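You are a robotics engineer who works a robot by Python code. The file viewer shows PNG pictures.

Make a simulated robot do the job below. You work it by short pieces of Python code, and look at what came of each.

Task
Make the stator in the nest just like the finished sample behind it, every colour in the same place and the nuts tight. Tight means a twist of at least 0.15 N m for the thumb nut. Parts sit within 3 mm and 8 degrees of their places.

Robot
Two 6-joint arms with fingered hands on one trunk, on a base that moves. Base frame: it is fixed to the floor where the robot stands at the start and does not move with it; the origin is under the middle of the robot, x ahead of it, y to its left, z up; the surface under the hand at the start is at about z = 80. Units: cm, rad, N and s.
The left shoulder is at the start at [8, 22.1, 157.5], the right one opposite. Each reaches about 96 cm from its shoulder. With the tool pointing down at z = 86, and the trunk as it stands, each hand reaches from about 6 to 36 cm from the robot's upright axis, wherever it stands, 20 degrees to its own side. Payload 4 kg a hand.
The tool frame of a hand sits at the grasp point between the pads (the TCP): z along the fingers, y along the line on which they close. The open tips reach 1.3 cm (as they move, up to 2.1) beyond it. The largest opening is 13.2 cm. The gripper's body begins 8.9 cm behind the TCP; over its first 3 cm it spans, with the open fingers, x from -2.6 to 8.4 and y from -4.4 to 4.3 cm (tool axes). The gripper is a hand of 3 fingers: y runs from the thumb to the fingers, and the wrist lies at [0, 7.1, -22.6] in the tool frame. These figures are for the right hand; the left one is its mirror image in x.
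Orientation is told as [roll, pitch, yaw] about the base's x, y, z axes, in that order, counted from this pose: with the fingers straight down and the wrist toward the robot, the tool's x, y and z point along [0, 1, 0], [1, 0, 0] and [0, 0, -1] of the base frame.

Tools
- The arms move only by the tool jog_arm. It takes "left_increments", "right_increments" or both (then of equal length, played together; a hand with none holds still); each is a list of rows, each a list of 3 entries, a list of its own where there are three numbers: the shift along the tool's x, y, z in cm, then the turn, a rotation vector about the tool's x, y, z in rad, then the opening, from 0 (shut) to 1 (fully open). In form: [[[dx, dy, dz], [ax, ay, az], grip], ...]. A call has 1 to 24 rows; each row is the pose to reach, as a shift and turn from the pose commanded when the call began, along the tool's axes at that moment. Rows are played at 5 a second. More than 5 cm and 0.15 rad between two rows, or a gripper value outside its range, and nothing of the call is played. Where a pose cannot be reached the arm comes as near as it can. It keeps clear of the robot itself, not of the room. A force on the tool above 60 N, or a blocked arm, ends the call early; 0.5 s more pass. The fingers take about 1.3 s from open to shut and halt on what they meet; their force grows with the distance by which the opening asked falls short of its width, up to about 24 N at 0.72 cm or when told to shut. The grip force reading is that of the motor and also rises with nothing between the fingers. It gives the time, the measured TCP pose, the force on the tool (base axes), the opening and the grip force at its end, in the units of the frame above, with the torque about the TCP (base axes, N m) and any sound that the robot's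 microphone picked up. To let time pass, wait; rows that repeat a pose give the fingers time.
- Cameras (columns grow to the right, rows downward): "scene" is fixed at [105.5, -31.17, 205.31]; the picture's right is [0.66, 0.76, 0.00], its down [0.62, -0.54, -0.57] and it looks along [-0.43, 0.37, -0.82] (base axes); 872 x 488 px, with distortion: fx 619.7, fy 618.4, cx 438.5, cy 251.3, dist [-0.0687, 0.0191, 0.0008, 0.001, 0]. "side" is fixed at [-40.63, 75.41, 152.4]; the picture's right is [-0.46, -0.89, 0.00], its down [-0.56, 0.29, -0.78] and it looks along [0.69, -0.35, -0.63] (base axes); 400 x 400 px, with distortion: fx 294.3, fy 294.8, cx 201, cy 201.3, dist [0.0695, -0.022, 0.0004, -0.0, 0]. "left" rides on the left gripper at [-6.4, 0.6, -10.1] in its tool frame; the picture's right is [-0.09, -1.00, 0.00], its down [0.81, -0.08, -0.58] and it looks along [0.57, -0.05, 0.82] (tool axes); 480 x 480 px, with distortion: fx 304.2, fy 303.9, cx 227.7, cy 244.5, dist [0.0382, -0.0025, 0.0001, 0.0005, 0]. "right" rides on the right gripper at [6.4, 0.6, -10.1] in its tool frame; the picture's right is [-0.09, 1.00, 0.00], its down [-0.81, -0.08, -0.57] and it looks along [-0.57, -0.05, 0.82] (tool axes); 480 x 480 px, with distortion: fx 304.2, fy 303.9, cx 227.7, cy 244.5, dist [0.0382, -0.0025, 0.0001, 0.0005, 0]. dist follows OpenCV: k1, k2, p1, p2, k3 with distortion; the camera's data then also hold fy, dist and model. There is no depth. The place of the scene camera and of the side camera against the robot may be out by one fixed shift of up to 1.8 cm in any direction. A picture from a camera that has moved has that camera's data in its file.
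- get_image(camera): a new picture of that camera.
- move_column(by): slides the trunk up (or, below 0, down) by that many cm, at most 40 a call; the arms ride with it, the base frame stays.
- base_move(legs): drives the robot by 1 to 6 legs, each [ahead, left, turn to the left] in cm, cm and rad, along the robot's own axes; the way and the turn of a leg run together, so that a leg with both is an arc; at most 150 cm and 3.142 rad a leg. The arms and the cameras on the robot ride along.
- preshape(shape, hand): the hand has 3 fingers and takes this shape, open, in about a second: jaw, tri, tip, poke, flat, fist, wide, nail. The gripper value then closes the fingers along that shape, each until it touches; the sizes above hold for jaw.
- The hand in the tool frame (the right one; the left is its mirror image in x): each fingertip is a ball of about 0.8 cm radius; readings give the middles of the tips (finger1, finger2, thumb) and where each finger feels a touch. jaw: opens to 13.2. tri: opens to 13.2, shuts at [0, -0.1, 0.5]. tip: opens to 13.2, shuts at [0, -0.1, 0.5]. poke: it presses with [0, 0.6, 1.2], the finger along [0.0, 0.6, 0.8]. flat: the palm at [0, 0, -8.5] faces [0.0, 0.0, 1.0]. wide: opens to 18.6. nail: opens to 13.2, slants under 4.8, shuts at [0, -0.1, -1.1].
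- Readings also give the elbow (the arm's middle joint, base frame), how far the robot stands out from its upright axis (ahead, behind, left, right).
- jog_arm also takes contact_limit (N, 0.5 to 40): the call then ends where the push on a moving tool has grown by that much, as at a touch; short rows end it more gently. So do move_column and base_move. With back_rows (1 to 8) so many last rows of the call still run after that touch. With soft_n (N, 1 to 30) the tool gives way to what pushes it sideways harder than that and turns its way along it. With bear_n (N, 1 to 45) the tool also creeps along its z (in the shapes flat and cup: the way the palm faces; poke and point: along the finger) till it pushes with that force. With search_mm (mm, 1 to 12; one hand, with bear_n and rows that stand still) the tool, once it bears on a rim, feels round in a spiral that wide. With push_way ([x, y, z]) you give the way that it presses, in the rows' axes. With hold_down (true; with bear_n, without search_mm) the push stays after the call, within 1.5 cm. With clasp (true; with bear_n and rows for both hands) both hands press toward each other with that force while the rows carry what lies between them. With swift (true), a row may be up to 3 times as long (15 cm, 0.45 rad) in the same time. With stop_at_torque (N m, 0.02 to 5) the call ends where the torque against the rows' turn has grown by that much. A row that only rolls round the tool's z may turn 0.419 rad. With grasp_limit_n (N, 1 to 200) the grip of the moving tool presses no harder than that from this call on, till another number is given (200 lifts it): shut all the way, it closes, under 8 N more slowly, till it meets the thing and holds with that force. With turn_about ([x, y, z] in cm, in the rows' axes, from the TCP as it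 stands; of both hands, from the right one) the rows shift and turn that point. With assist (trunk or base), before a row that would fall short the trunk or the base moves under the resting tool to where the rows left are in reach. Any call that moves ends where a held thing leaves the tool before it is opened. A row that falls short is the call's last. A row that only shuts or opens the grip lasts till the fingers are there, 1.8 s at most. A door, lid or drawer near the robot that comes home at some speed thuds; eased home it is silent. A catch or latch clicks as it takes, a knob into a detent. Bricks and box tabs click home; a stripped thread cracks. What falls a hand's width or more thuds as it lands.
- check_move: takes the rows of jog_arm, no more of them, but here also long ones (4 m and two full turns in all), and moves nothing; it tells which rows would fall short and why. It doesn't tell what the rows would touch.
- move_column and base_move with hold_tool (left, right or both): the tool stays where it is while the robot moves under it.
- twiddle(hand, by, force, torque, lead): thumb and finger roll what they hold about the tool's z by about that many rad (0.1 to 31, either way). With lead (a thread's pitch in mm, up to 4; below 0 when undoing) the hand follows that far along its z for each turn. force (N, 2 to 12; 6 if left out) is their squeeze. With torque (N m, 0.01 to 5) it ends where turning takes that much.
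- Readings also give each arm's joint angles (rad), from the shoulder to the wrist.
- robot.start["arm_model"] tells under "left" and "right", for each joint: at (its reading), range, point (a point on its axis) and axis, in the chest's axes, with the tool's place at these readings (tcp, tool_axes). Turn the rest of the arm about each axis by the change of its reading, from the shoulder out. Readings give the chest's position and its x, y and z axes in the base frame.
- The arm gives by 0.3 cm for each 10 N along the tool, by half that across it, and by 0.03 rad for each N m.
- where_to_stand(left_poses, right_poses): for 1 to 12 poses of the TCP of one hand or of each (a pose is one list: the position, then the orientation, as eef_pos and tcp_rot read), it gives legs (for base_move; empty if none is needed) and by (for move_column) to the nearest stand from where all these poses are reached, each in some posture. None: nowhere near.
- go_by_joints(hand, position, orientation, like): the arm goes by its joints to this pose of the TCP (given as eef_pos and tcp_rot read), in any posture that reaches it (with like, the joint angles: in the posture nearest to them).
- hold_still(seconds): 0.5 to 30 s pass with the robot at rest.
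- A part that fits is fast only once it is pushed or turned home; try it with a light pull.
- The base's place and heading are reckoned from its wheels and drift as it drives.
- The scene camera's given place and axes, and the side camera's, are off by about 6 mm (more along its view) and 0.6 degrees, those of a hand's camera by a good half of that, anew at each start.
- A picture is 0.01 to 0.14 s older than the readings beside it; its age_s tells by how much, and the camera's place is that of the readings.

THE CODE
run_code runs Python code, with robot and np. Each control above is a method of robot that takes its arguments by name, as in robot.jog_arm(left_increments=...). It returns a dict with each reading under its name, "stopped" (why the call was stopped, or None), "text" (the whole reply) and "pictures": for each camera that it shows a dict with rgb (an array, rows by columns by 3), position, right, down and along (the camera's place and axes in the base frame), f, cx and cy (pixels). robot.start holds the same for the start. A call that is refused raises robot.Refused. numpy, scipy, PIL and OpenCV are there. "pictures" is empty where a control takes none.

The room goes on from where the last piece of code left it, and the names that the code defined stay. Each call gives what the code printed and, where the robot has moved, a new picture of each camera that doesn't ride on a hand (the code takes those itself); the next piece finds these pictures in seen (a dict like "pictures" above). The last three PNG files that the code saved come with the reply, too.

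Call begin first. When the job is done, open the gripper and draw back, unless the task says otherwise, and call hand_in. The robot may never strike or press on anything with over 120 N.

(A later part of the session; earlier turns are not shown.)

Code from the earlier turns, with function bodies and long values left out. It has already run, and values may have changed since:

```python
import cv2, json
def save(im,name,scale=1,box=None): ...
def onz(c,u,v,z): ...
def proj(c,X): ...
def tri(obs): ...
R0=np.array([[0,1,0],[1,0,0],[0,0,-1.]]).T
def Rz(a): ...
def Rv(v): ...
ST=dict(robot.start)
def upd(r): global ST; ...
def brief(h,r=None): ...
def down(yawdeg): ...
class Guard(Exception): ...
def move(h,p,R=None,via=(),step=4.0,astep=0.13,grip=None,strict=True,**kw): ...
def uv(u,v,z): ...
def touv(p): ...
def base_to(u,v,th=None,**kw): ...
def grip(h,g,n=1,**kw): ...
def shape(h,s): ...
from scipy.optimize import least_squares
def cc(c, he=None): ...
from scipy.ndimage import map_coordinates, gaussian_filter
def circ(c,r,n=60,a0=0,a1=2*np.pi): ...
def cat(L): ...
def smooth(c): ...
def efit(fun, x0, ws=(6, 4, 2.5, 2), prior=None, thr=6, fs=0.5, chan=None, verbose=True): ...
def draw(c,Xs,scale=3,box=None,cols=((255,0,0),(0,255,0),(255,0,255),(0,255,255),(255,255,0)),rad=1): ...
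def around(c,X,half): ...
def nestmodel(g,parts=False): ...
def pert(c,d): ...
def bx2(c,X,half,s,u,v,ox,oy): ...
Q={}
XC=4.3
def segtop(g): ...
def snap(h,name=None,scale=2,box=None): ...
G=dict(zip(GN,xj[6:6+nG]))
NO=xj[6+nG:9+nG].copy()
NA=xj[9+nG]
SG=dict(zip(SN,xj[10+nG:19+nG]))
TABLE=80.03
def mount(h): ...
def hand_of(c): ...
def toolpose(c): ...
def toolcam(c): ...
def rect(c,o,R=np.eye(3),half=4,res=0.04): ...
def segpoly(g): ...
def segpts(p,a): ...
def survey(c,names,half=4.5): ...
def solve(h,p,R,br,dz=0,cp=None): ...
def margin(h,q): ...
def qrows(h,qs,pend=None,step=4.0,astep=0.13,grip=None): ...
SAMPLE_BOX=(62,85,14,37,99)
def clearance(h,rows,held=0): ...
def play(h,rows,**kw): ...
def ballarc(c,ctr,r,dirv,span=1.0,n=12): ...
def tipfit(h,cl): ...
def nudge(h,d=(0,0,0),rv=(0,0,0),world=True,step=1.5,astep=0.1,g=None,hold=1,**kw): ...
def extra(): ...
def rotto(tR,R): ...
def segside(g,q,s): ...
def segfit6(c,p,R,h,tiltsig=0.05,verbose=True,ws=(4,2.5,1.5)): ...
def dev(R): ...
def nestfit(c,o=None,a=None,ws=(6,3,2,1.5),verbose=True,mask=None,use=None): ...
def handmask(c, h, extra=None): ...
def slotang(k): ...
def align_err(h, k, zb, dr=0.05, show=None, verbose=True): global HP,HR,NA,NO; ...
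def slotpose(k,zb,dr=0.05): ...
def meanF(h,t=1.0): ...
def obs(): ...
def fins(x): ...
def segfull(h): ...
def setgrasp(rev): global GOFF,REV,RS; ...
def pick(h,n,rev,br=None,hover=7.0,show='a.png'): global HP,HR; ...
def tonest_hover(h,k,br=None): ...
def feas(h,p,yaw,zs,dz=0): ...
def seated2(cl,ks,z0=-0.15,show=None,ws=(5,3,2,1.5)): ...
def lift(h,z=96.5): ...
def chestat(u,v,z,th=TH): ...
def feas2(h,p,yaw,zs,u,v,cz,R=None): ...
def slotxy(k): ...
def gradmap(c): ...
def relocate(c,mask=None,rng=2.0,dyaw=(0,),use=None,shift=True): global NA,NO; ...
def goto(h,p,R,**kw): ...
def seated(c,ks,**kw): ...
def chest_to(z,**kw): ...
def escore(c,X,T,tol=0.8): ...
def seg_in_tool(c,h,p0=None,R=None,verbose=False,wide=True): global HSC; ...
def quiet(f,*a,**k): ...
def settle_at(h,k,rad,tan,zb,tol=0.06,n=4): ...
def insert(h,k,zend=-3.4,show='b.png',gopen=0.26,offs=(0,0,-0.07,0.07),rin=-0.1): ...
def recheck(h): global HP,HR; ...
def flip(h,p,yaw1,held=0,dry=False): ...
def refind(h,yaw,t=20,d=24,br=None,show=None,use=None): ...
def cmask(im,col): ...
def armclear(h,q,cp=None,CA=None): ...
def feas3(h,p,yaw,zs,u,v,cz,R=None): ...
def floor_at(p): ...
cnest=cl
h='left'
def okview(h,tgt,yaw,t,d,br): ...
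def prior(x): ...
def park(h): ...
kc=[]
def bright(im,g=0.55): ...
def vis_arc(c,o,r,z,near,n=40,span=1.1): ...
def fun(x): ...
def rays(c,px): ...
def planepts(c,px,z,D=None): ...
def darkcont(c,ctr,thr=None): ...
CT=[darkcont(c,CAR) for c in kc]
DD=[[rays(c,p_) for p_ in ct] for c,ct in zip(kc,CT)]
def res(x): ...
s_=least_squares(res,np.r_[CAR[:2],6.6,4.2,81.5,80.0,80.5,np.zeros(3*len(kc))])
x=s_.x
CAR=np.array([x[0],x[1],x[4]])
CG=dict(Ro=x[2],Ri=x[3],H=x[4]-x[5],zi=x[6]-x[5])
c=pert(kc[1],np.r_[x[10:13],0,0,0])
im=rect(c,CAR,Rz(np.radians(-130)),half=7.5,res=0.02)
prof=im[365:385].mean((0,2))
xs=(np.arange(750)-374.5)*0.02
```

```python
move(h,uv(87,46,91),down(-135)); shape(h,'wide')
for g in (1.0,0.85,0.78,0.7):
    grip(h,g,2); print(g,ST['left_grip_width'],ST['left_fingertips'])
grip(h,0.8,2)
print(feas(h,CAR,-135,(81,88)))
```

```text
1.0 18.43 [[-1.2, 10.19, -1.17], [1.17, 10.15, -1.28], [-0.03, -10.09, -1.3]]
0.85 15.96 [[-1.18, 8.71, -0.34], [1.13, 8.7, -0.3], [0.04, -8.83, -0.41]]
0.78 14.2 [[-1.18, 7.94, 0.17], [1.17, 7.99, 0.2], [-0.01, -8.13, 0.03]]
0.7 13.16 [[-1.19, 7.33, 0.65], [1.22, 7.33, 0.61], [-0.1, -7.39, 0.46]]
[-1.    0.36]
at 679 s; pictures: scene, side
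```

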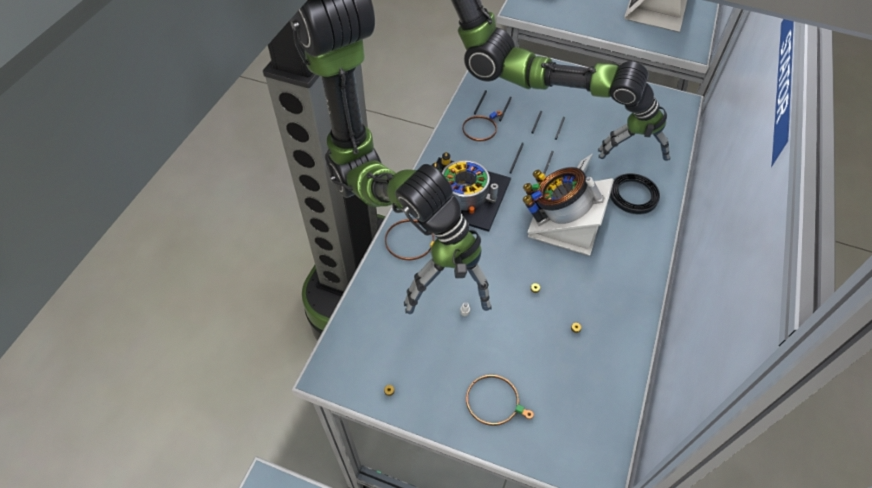

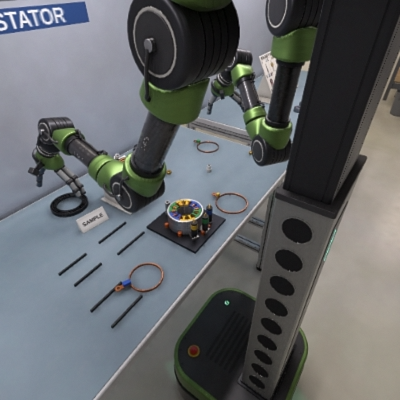

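```python
def carsil(c,p,R=np.eye(3)):
    # silhouette edges of the carrier whose top centre is p
    v=R.T@(np.array(c['position'])-p); L=[]
    for r,zlow,outer in ((CG['Ro'],-CG['H'],True),(CG['Ri']+0.1,-CG['H']+0.3,False)):
        X,T=circ([0,0,0],r,72 if outer else 48); n=X/r; facing=((v-X)*n).sum(1)
        X[:,2]=np.where((facing>0)==outer,zlow,0); L.append((X,T))
    X,T=cat(L); return X@R.T+p,T@R.T
def gridfit(c,model,p,rng=1.0,mask=None,step=0.1):
    im=smooth(c); g=np.sqrt(sum(np.gradient(im[i],axis=0)**2+np.gradient(im[i],axis=1)**2 for i in range(3))); gm=gaussian_filter(np.minimum(g,60),1.2)
    if mask is not None: gm=np.where(mask,0,gm)
    X,T=model(p); best=(-1,)
    for dx in np.arange(-rng,rng+.01,step):
        for dy in np.arange(-rng,rng+.01,step):
            q=proj(c,X+[dx,dy,0]); sc=map_coordinates(gm,[q[:,1],q[:,0]],order=1).mean()
            if sc>best[0]: best=(sc,dx,dy)
    return p+[best[1],best[2],0]
def unmasked(c,X,mask):
    pp=np.round(proj(c,X)).astype(int).clip(0,479); return ~mask[pp[:,1],pp[:,0]]
def findcar(c,p,rng=1.0):
    m=handmask(c,hand_of(c)); p=gridfit(c,lambda p:carsil(c,p),p,rng,m); X,T=carsil(c,p); ok=unmasked(c,X,m)
    x=efit(lambda x:[(c,X+[x[0],x[1],0],T,ok)],[0,0],(3,2),thr=8); return p+[x[0],x[1],0]
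R=down(-135); move(h,CAR+[0,0,4],R)
for up in (2.2,0):
    c=cc(snap(h)); CAR=findcar(c,CAR); tp,tR=toolpose(c); tg=np.array([CAR[0],CAR[1],81.7+up])-R@[0,0.05,0]; print(CAR,tg-tp)
    r=nudge(h,tg-tp,rotto(tR,R),contact_limit=4)
c=cc(snap(h)); CAR=findcar(c,CAR); tp,tR=toolpose(c); print(tR.T@(CAR-tp)); brief(h)
save(bright(draw(c,carsil(c,CAR)[0],2,rad=.9),0.7),'a.png')
```

```text
fit n=74 inl=0.86 med=0.19
[59.37 80.64 81.73] [-0.06  0.07 -2.  ]
fit n=78 inl=0.36 med=1.04
[59.39 80.57 81.73] [ 0.01 -0.15 -2.04]
fit n=71 inl=0.66 med=0.63
[ 0.06  0.07 -0.05]
left pos [59.41 80.74 81.77] rot [  -0.3    0.1 -135.2] F [0.6, 0.1, -0.4] M [0.0, 0.0, 0.01] w 14.71 gf 0.1 q [-0.13  0.5   0.    0.95 -0.36 -0.83 -2.57] stopped None
at 682 s; pictures: scene, side, a.png
```

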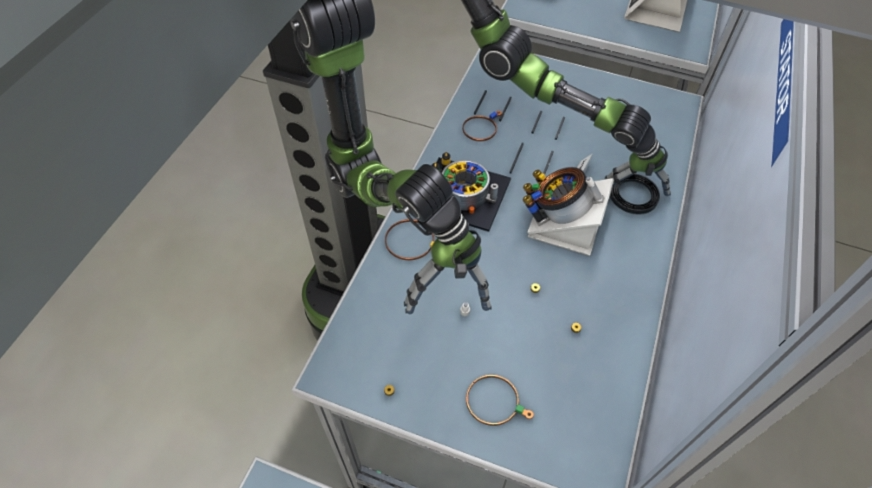

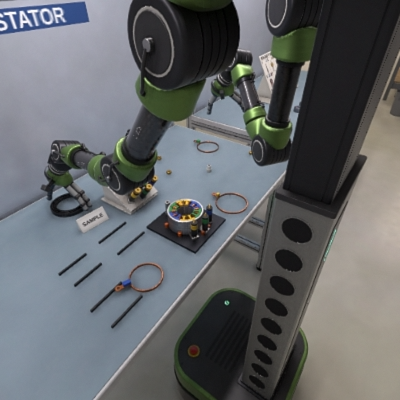

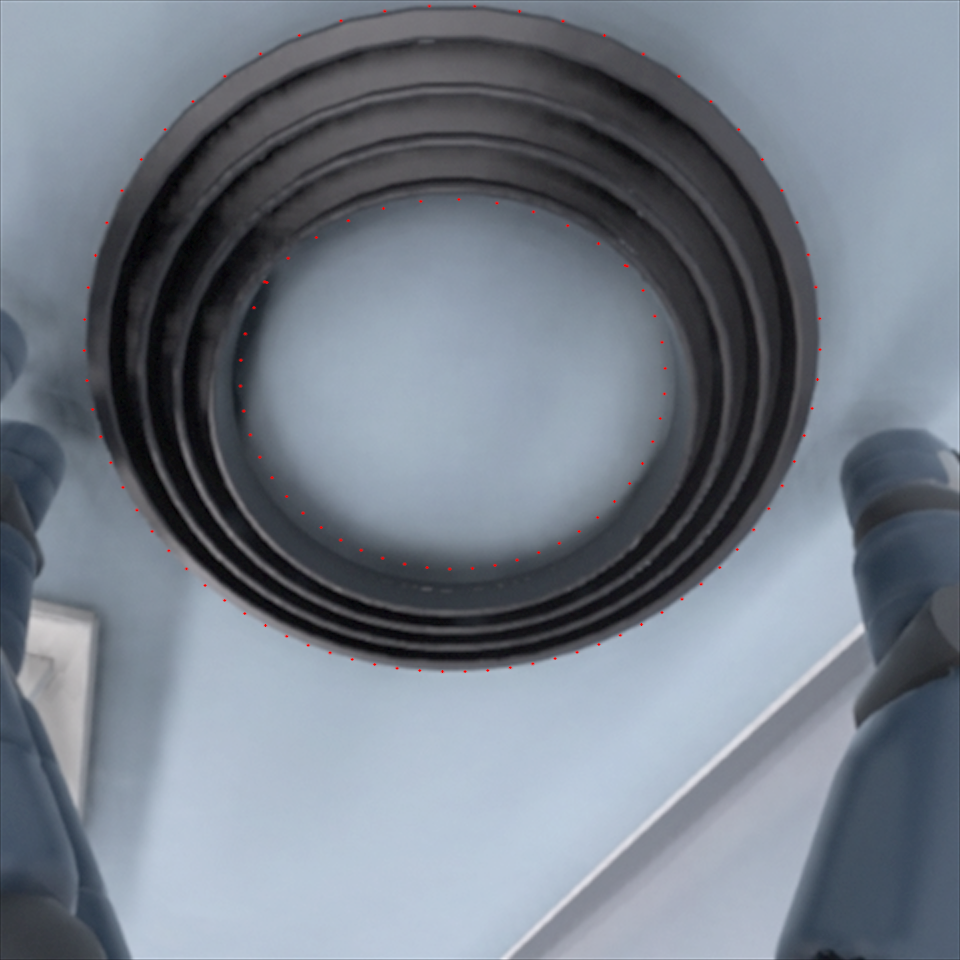

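```python
cpre=c
def cartop(Rs_,n=72): return cat([circ([0,0,0],r,n) for r in Rs_])
t=toolcam(cpre)
def fun(x):
    X,T=cartop([CG['Ro'],x[3],x[4]]); return [(t,X@R0+x[:3],T@R0)]
x=efit(fun,[0.06,0.07,-0.05,6.25,4.45],(4,3,2),thr=4); print(x); CRS=[CG['Ro'],x[3],x[4]]
def car_in_tool(c,p0,R_=None,ws=(5,3,2)):
    t=toolcam(c); X,T=cartop(CRS); R_=R0.T if R_ is None else R_
    def fun(x): Rr=Rv([x[3],x[4],0])@R_; return [(t,X@Rr.T+p0+x[:3],T@Rr.T)]
    x=efit(fun,np.zeros(5),ws,thr=4,verbose=False); return p0+x[:3],Rv([x[3],x[4],0])@R_
def tiltof(R_): return np.degrees(np.array([R_[1,2],-R_[0,2]]))
HP,HR=car_in_tool(cpre,x[:3]); print('before',HP,tiltof(HR))
grip(h,0.0,1,grasp_limit_n=10); brief(h); print(ST['left_fingertips'],extra())
nudge(h,[0,0,2.5],step=0.8); print(meanF(h),ST['left_fingertips'],extra())
c=cc(snap(h)); HP,HR=car_in_tool(c,HP,HR); print('held',HP,tiltof(HR))
save(bright(draw(toolcam(c),cartop(CRS)[0]@HR.T+HP,2,(0,0,480,380),rad=.9),0.7),'a.png')
```

```text
fit n=209 inl=0.72 med=0.47
[ 0.07  0.07 -0.03  6.21  4.57]
before [ 0.07  0.05 -0.02] [-0.53  0.36]
left pos [59.4  80.74 81.79] rot [  -0.2    0.2 -135.2] F [-0.5, -0.5, -0.3] M [0.02, -0.02, 0.01] w 12.47 gf 10.4 q [-0.13  0.5   0.    0.95 -0.37 -0.83 -2.57] stopped None
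[[-1.17, 6.96, 0.53], [1.26, 7.04, 0.53], [0.0, -7.06, 0.36]] ['left_mean force: [-0.06, 0.24, 0.06]', 'left_touch: [[-0.98, 6.43, 0.43], [1.13, 6.49, 0.37], [-0.03, -6.41, 0.33]]', 'right_mean force: [0.07, 0.08, -0.06]']
[ 0.13  0.11 -0.77] [[-1.17, 6.96, 0.53], [1.26, 7.04, 0.53], [0.0, -7.06, 0.36]] ['left_mean force: [0.13, 0.11, -0.77]', 'left_touch: [[-0.98, 6.36, 0.44], [1.09, 6.54, 0.28], [-0.02, -6.5, 0.23]]', 'right_mean force: [0.15, -0.03, 0.17]']
held [ 0.08 -0.02 -0.03] [-0.69  0.87]
at 686 s; pictures: scene, side, a.png
```

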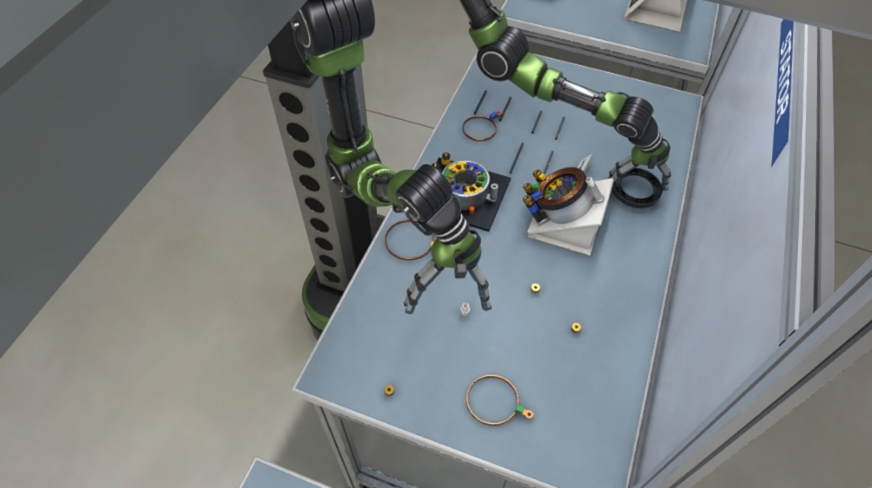

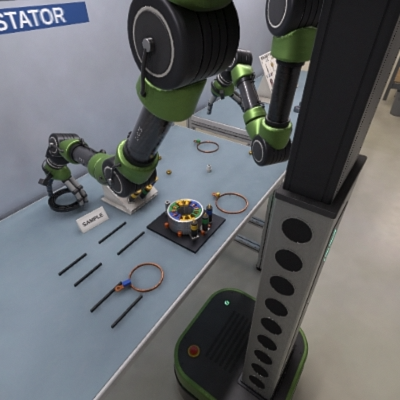

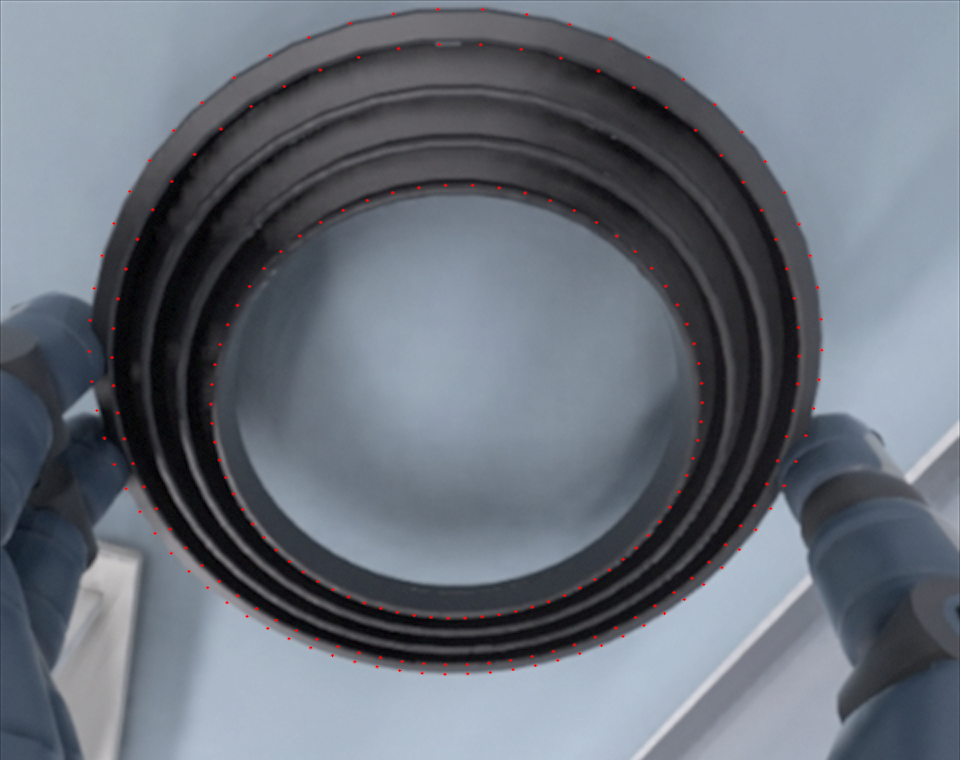

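```python
_,SRES=quiet(seated2,cnest,range(12),ws=(3,2,1.5))
def segsmodel():
    X,T=segtop(SG); L=[]
    for k in range(12):
        x=SRES[k]; Rs=Rz(slotang(k)); Rr=Rs@Rz(x[3]); L.append((X@Rr.T+Rs@(np.array([XC,0,0])+x[:3]),T@Rr.T))
    return cat(L)
EXTRA=[segsmodel()]; USE=(0,1,3,4,5,6,7)
def nestfit(c,o=None,a=None,ws=(5,3,2,1.5),verbose=True,mask=None,use=None):
    o=NO if o is None else o; a=NA if a is None else a
    L=nestmodel(G,True); X,T=cat([L[i] for i in (USE if use is None else use)]+EXTRA); Xp,Tp=cat(L[8:])
    def fun(x):
        Rn=Rv([x[4],x[5],0])@Rz(a+x[3]); A=np.vstack([X,Xp+[x[6],x[7],0]])@Rn.T+o+x[:3]; B=np.vstack([T,Tp])@Rn.T
        return [(c,A,B,ok)]
    ok=np.ones(len(X)+len(Xp),bool); A=fun(np.zeros(8))[0][1]; ok=VIS(c,A,o)
    if mask is not None: ok=ok&unmasked(c,A,mask)
    x=efit(fun,np.zeros(8),ws,prior=lambda x:np.r_[x[:3]/1.0,x[3]/0.01,x[4:6]/0.002,x[6:8]/0.03]*0.4,verbose=verbose)
    return o+x[:3],Rv([x[4],x[5],0])@Rz(a+x[3]),fun(x)[0][1][ok]
TOPZ=0.0; TOPR=6.25
def VIS(c,A,o):
    # drop points hidden behind the housing's body
    ok=np.ones(len(A),bool); cp=np.array(c['position'])
    for z in (TOPZ,-2,-4):
        low=A[:,2]<o[2]+z-0.3; t=(o[2]+z-A[:,2])/(cp[2]-A[:,2]); q=A+(cp-A)*t[:,None]; r=np.linalg.norm(q[:,:2]-o[:2],axis=1)
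        ok&=~(low&(r<TOPR+0.2)&((r>4.3)|(A[:,2]<o[2]-1)))
    return ok
def ringmask(c,p,R_,ro,ri,H):
    t=toolcam(c); m=np.zeros((480,480),np.uint8)
    for z in np.linspace(0,-H,5):
        a=np.zeros((480,480),np.uint8)
        cv2.fillPoly(a,[proj(t,circ([0,0,z],ro,48)[0]@R_.T+p).astype(np.int32)],1); cv2.fillPoly(a,[proj(t,circ([0,0,z],ri,48)[0]@R_.T+p).astype(np.int32)],0); m|=a
    return cv2.dilate(m,np.ones((7,7),np.uint8))>0
def carmask(c): return handmask(c,h)|ringmask(c,HP,HR,CG['Ro'],4.45,1.7)
nudge(h,[0,0,2]); chest_to(156); move(h,uv(80,52,98),down(-125)); move(h,uv(62,54,96),down(-105)); base_to(8,20)
print(feas(h,NO,-86,(88,94)))
move(h,NO+[0,0,7],down(-86))
c=cc(snap(h)); HP,HR=car_in_tool(c,HP,HR); print('held',HP,tiltof(HR))
Xn=relocate(c,carmask(c),rng=1.25,use=USE)
save(draw(c,[Xn],2,(0,0,480,400),rad=.9),'a.png')
```

```text
chest z 155.8 None
base uv [ 7.34 20.3 ] hd 28.6 None
[0.25 0.25]
held [0.09 0.02 0.02] [-0.8  -0.62]
fit n=591 inl=0.75 med=0.35
nest moved [-0.18 -0.26  0.02] yaw -0.06
at 696 s; pictures: scene, side, a.png
```

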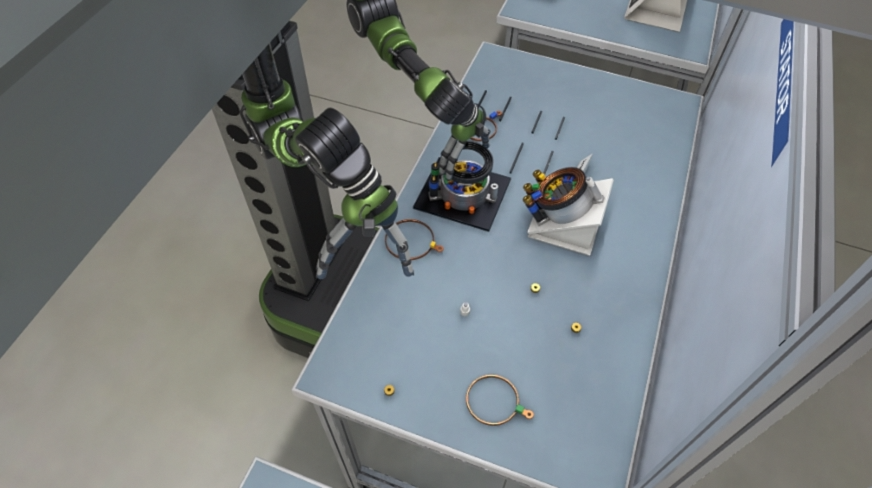

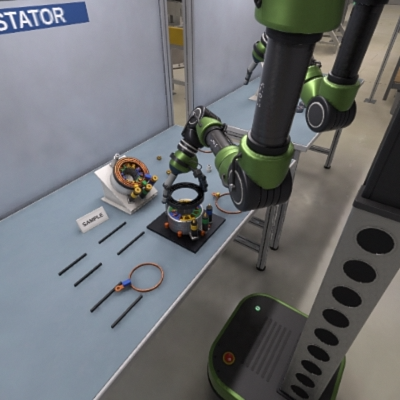

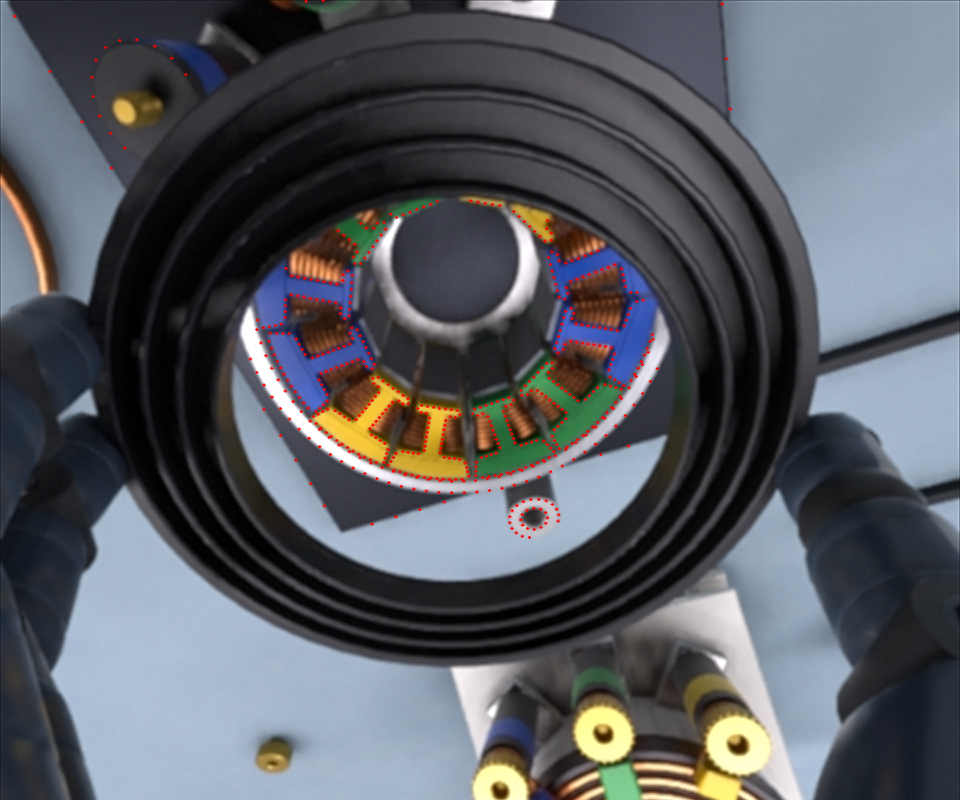

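```python
_,HRb=car_in_tool(cpre,np.array([0.07,0.07,-0.03])); BIAS=HRb@R0   # fit's tilt for a carrier lying flat
def level(Rw):
    n=Rw[:,2]; ax=np.cross(n,[0,0,1]); return ax
def car_err(zt,show=None):
    global HP,HR,NO
    c=cc(snap(h)); HP,HR=car_in_tool(c,HP,HR,ws=(3,2)); tp,tR=toolpose(c); o,Rn,Xn=nestfit(c,mask=carmask(c),verbose=False); NO=o
    Rw=tR@BIAS.T@HR; ctr=tp+tR@HP; rv=level(Rw); e=ctr-o
    print('top centre-rim',e,'tilt',np.degrees(rv[:2]))
    if show: save(draw(c,[Xn],2,(0,0,480,400),rad=.9),show)
    return np.array([0,0,zt])-e,rv,e
d,rv,e=car_err(3.2); nudge(h,d,rv)
d,rv,e=car_err(2.1); nudge(h,d,rv,step=0.4)
d,rv,e=car_err(2.0); nudge(h,d,rv,step=0.4)
d,rv,e=car_err(2.0); print(meanF(h,0.6))
r=nudge(h,[d[0]*0.7,d[1]*0.7,-1.2],step=0.08,contact_limit=3); print(meanF(h,0.6),ST['left_moment'])
d,rv,e=car_err(1.2,'a.png')
```

```text
top centre-rim [ 0.19 -0.06  6.94] tilt [-0.15 -0.8 ]
top centre-rim [0.02 0.01 3.25] tilt [0.34 0.05]
top centre-rim [-0.04 -0.04  2.08] tilt [-0.45  1.37]
top centre-rim [0.07 0.06 1.97] tilt [-0.09  0.3 ]
[-0.02  0.35 -0.84]
STOP: stopped in row 16 (left hand): the force on the tool changed by as much as was asked; the commanded pose now lies on the row's line, as far along as the tool got
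[-0.01 -0.93  1.21] [0.11, 0.02, 0.04]
top centre-rim [-0.01 -0.03  1.11] tilt [-0.58 -0.5 ]
at 704 s; pictures: scene, side, a.png
```

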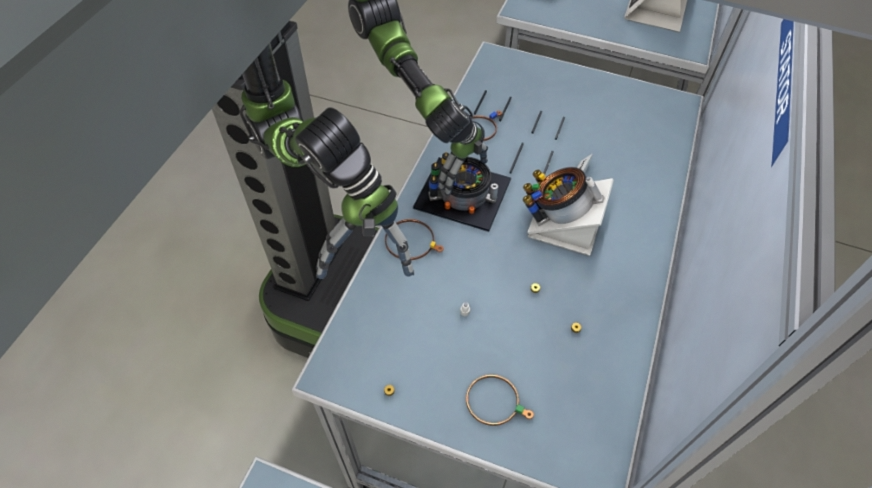

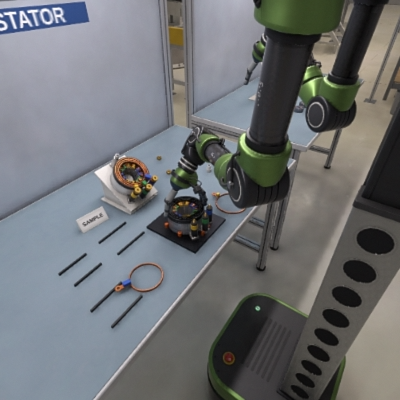

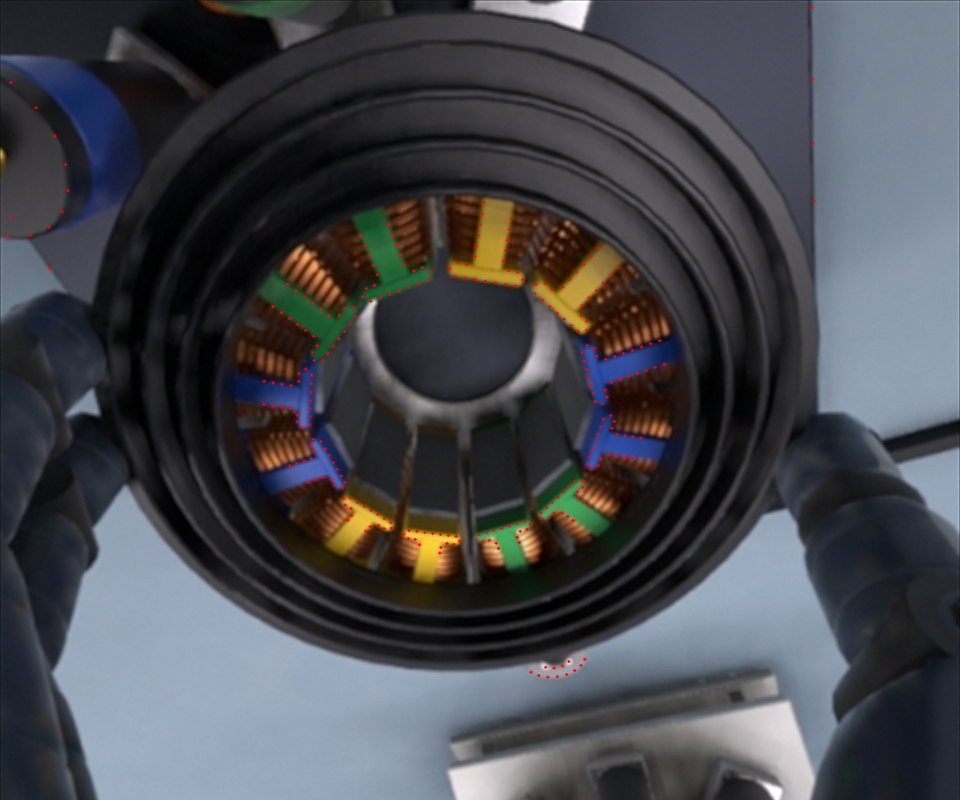

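```python
grip(h,0.76,2); print(extra()); nudge(h,[0,0,6],step=1,contact_limit=4)
cl=[cc(snap(h))]; shape(h,'tip')
for yaw,t,d in [(-120,25,21),(-140,-8,23)]:
    v_=okview(h,NO+[0,0,1],yaw,t,d,-1)
    if v_: goto(h,*v_,br=-1); cl.append(cc(snap(h)))
TOPZ=1.15; TOPR=6.6; USE=(3,4,5,6,7)
def holemask(c,o):
    m=np.zeros((480,480),np.uint8)
    for z in (-0.5,0.3,1.15):
        a=np.zeros((480,480),np.uint8); cv2.fillPoly(a,[proj(c,circ([0,0,z],6.6,48)[0]+o).astype(np.int32)],1); cv2.fillPoly(a,[proj(c,circ([0,0,z],4.45,48)[0]+o).astype(np.int32)],0); m|=a
    return m>0
F=[(c,*nestfit(c,mask=handmask(c,h)|holemask(c,NO))[:2]) for c in cl]; X,T=cartop(CRS)
def fun(x): Rr=Rv([x[3],x[4],0]); return [(c,X@Rr.T+o+x[:3],T@Rr.T) for c,o,_ in F]
x=efit(fun,[0,0,1.1,0,0],(4,3,2),thr=4); print('carrier centre',x[:3],'tilt',np.degrees(x[3:]))
L=fun(x); save(bright(np.hstack([draw(l[0],l[1],2.3,around(l[0],NO,150),rad=.8) for l in L[-2:]]),0.75),'a.png')
```

```text
['left_mean force: [0.25, -0.01, 0.48]', 'right_mean force: [-0.25, -0.21, -0.01]']
fit n=350 inl=0.84 med=0.23
fit n=433 inl=0.91 med=0.21
fit n=395 inl=0.64 med=0.43
carrier centre [-0.05 -0.03  1.19] tilt [0.44 0.05]
at 711 s; pictures: scene, side, a.png
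```

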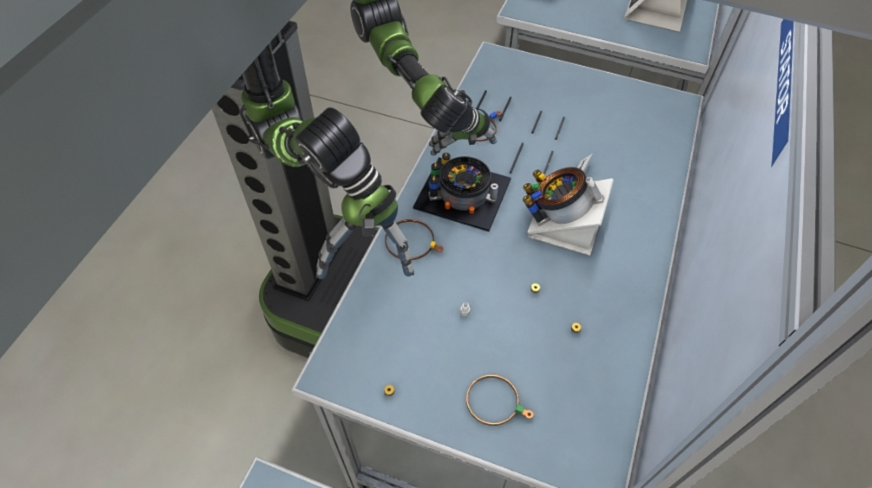

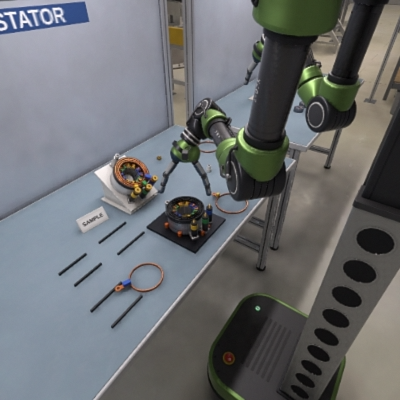

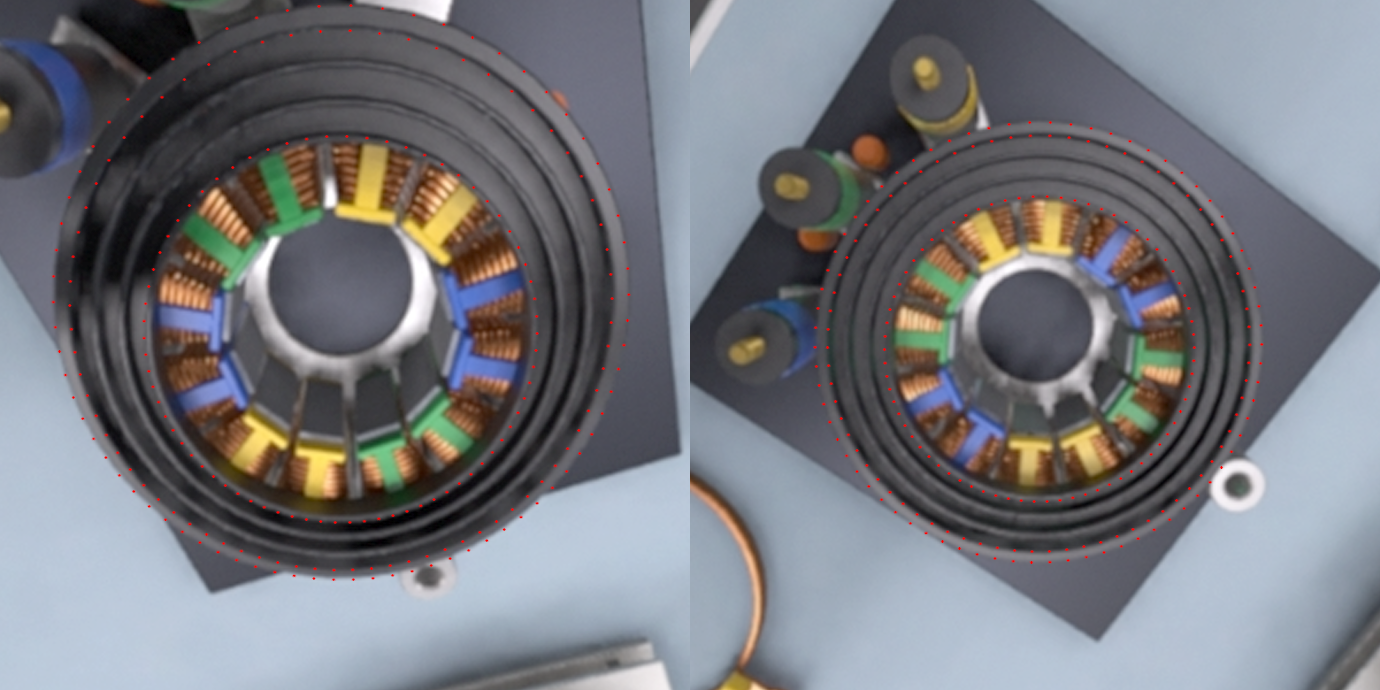

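```python
goto(h,uv(46,44,103),down(-110),br=-1); park('left'); h='right'
base_to(3,10); chest_to(154)
def floor_at(p):
    u,v,_=touv(p); z=TABLE+1.0
    if 37<u<59 and 17<v<34: z=89.5
    if SAMPLE_BOX[0]<u<SAMPLE_BOX[1] and SAMPLE_BOX[2]<v<SAMPLE_BOX[3]: z=SAMPLE_BOX[4]
    if abs(u-60.8)<2.5 and abs(v+8.2)<2.5: z=85
    if 68<u<78 and 36<v<50: z=86
    if u>102.5: z=200
    return z
RY=uv(41.5,6.5,80.5); rl=[]
goto(h,uv(46,0,97),down(-70),br=1)
for yaw,t,d in [(-90,33,21),(-45,0,22),(-110,-12,20),(-60,-25,21)]:
    v_=okview(h,RY,yaw,t,d,1); print(yaw,t,None if v_ is None else touv(v_[0]))
    if v_ is None: continue
    try: goto(h,*v_,br=1,minclear=0.8); upd(robot.hold_still(seconds=0.5)); rl.append(cc(snap(h)))
    except Guard as e: print(e)
ims=[draw(c,[],2.6,around(c,RY,130)) for c in rl]
while len(ims)<4: ims.append(ims[0]*0)
save(np.vstack([np.hstack(ims[:2]),np.hstack(ims[2:])]),'a.png')
```

```text
left parked [ 48.98  63.66 116.85]
base uv [3.27 9.85] hd 29.0 None
chest z 154.13 None
-90 33 None
-45 0 [47.52  7.81 88.44]
-110 -12 [45.34  1.62 85.62]
-60 -25 [49.57  6.32 84.6 ]
at 728 s; pictures: scene, side, a.png
```

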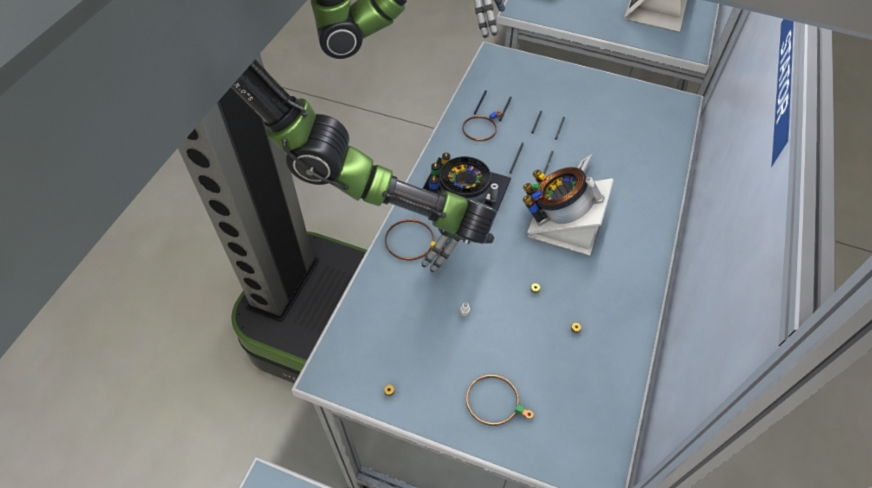

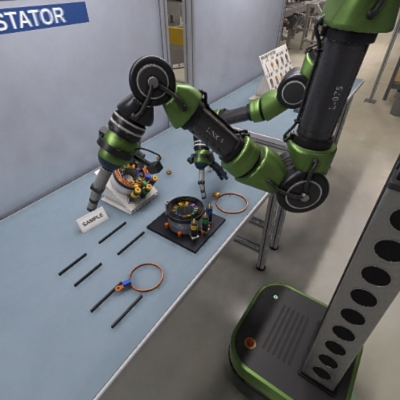

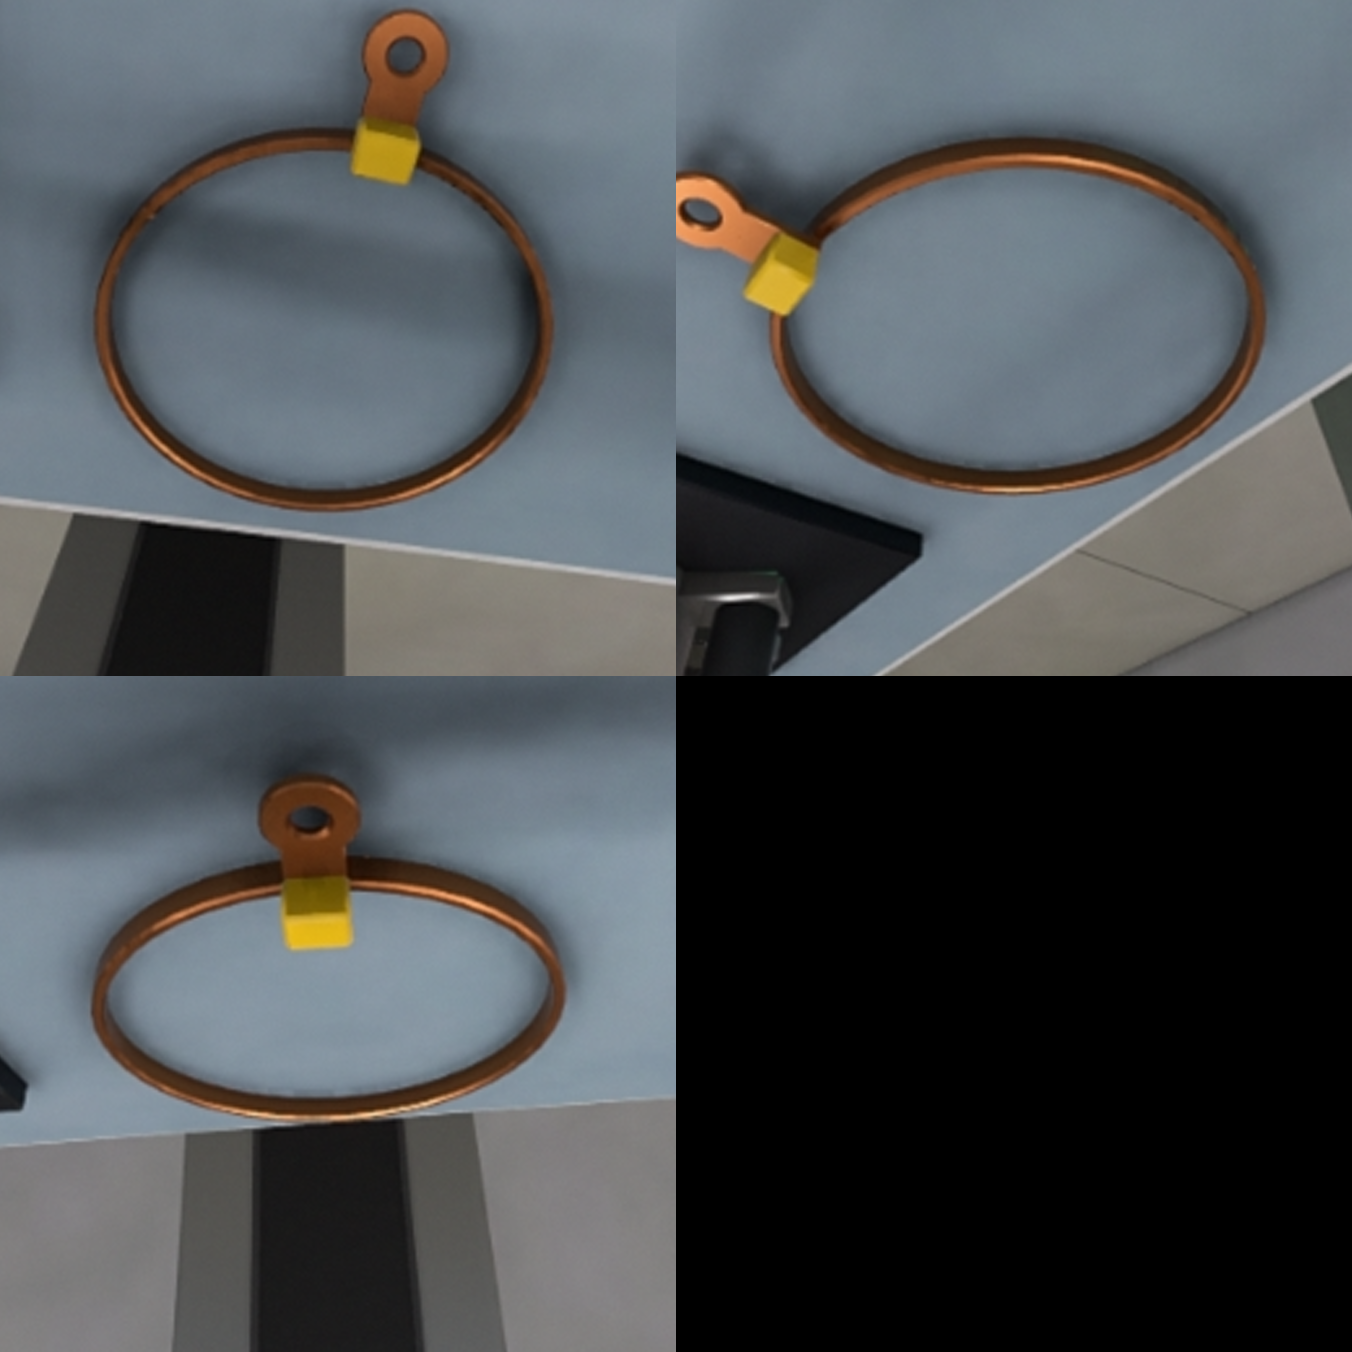

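```python
def bandsil(c,p,R,Rm,w,hh,n=72,skip=0.16):
    # ring frame: origin at bottom centre, x toward the lug
    v=R.T@(np.array(c['position'])-p); X,T=circ([0,0,0],Rm,n,skip,2*np.pi-skip); out=[]
    d=X+[0,0,hh/2]-v; N=np.cross(d,T); N/=np.linalg.norm(N,axis=1)[:,None]
    for s in (1,-1):
        Y=X+s*N*w/2; Y[:,2]+=np.where(s*N[:,2]>0,hh-w/2,w/2); out.append((Y,T))
    X,T=cat(out); return X@R.T+p,T@R.T
def m3(i,u,v): 
    ox,oy=[(0,0),(676,0),(0,676)][i]; return (rl[i],*bx2(rl[i],RY,130,2.6,u,v,ox,oy))
for n,d in dict(hole={0:(405,54),1:(700,212),2:(309,820)},blockTopInL={0:(353,176),1:(783,316),2:(287,949)},blockTopInR={0:(409,185),1:(816,276),2:(353,947)},blockTopOutL={0:(353,133),1:(744,291),2:(284,915)},blockTopOutR={0:(419,141),1:(779,256),2:(351,913)},blockBotOutR={0:(415,122),1:(783,235),2:(348,877)}).items():
    X,res_=tri([m3(i,*p_) for i,p_ in d.items()]); print(n,X,np.array(res_).ravel()); Q[n]=X
pts=np.array([onz(*m3(0,*p_),80.5) for p_ in [(103,320),(546,320),(320,140),(325,500)]]); ctr=pts.mean(0); print(ctr,np.linalg.norm(pts-ctr,axis=1))
d=Q['hole']-ctr; a0=np.arctan2(d[1],d[0])
def fun(x):
    L=[]
    for i,c in enumerate(rl):
        c=pert(c,np.r_[x[10+3*i:13+3*i],0,0,0]); p=np.array([x[0],x[1],TABLE]); R=Rz(x[2])
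        A=bandsil(c,p,R,x[3],x[4],x[5]); B=cat([circ([x[6],0,x[7]],x[8],24,-2.2,2.2),circ([x[6],0,x[7]],x[9],16)])
        L.append((c,*cat([A,(B[0]@R.T+p,B[1]@R.T)])))
    return L
x=efit(fun,np.r_[ctr[:2],a0,6.0,0.38,0.75,8.3,Q['hole'][2]-TABLE,0.9,0.4,np.zeros(9)],(6,4,2.5,1.5),prior=lambda x:x[10:]/0.07*0.3); print(x[:2],np.degrees(x[2]),x[3:10],x[10:])
for n in Q:
    if n.startswith('b') or n=='hole': print(n,Rz(-x[2])@(Q[n]-[x[0],x[1],TABLE]))
L=fun(x); save(np.hstack([draw(l[0],l[1],2.6,around(l[0],RY,130),rad=.8) for l in (L[0],L[2])]),'a.png'); xring=x.copy()
```

```text
hole [40.52 29.22 81.17] [ 1.1 -0.9  0.9 -0.1 -1.5  0.8]
blockTopInL [38.13 28.68 82.28] [ 0.6 -1.9  1.5  0.1 -0.8  1.2]
blockTopInR [38.68 27.5  82.19] [ 1.1 -0.7  0.9  1.  -0.8 -0.4]
blockTopOutL [38.86 29.14 82.05] [ 2.8 -1.8  2.1  0.9 -3.   0.5]
blockTopOutR [39.46 27.93 82.06] [ 0.9  0.5 -0.1 -0.3 -1.3 -0. ]
blockBotOutR [39.5  28.02 81.28] [ 0.8  1.4 -0.8 -1.6 -2.   0.6]
[33.39 25.74 80.5 ] [5.98 6.04 5.53 6.47]
fit n=480 inl=0.63 med=0.43
[33.18 25.57] 26.81788768332558 [ 6.09 -0.04  0.67  8.25  0.83  0.7   0.65] [-0.02 -0.02 -0.06 -0.04 -0.04 -0.05  0.11  0.13  0.1 ]
hole [ 8.2  -0.05  1.14]
blockTopInL [5.82 0.54 2.25]
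blockTopInR [ 5.79 -0.76  2.16]
blockTopOutL [6.68 0.62 2.02]
blockTopOutR [ 6.68 -0.72  2.03]
blockBotOutR [ 6.75 -0.67  1.25]
at 728 s; pictures: a.png
```

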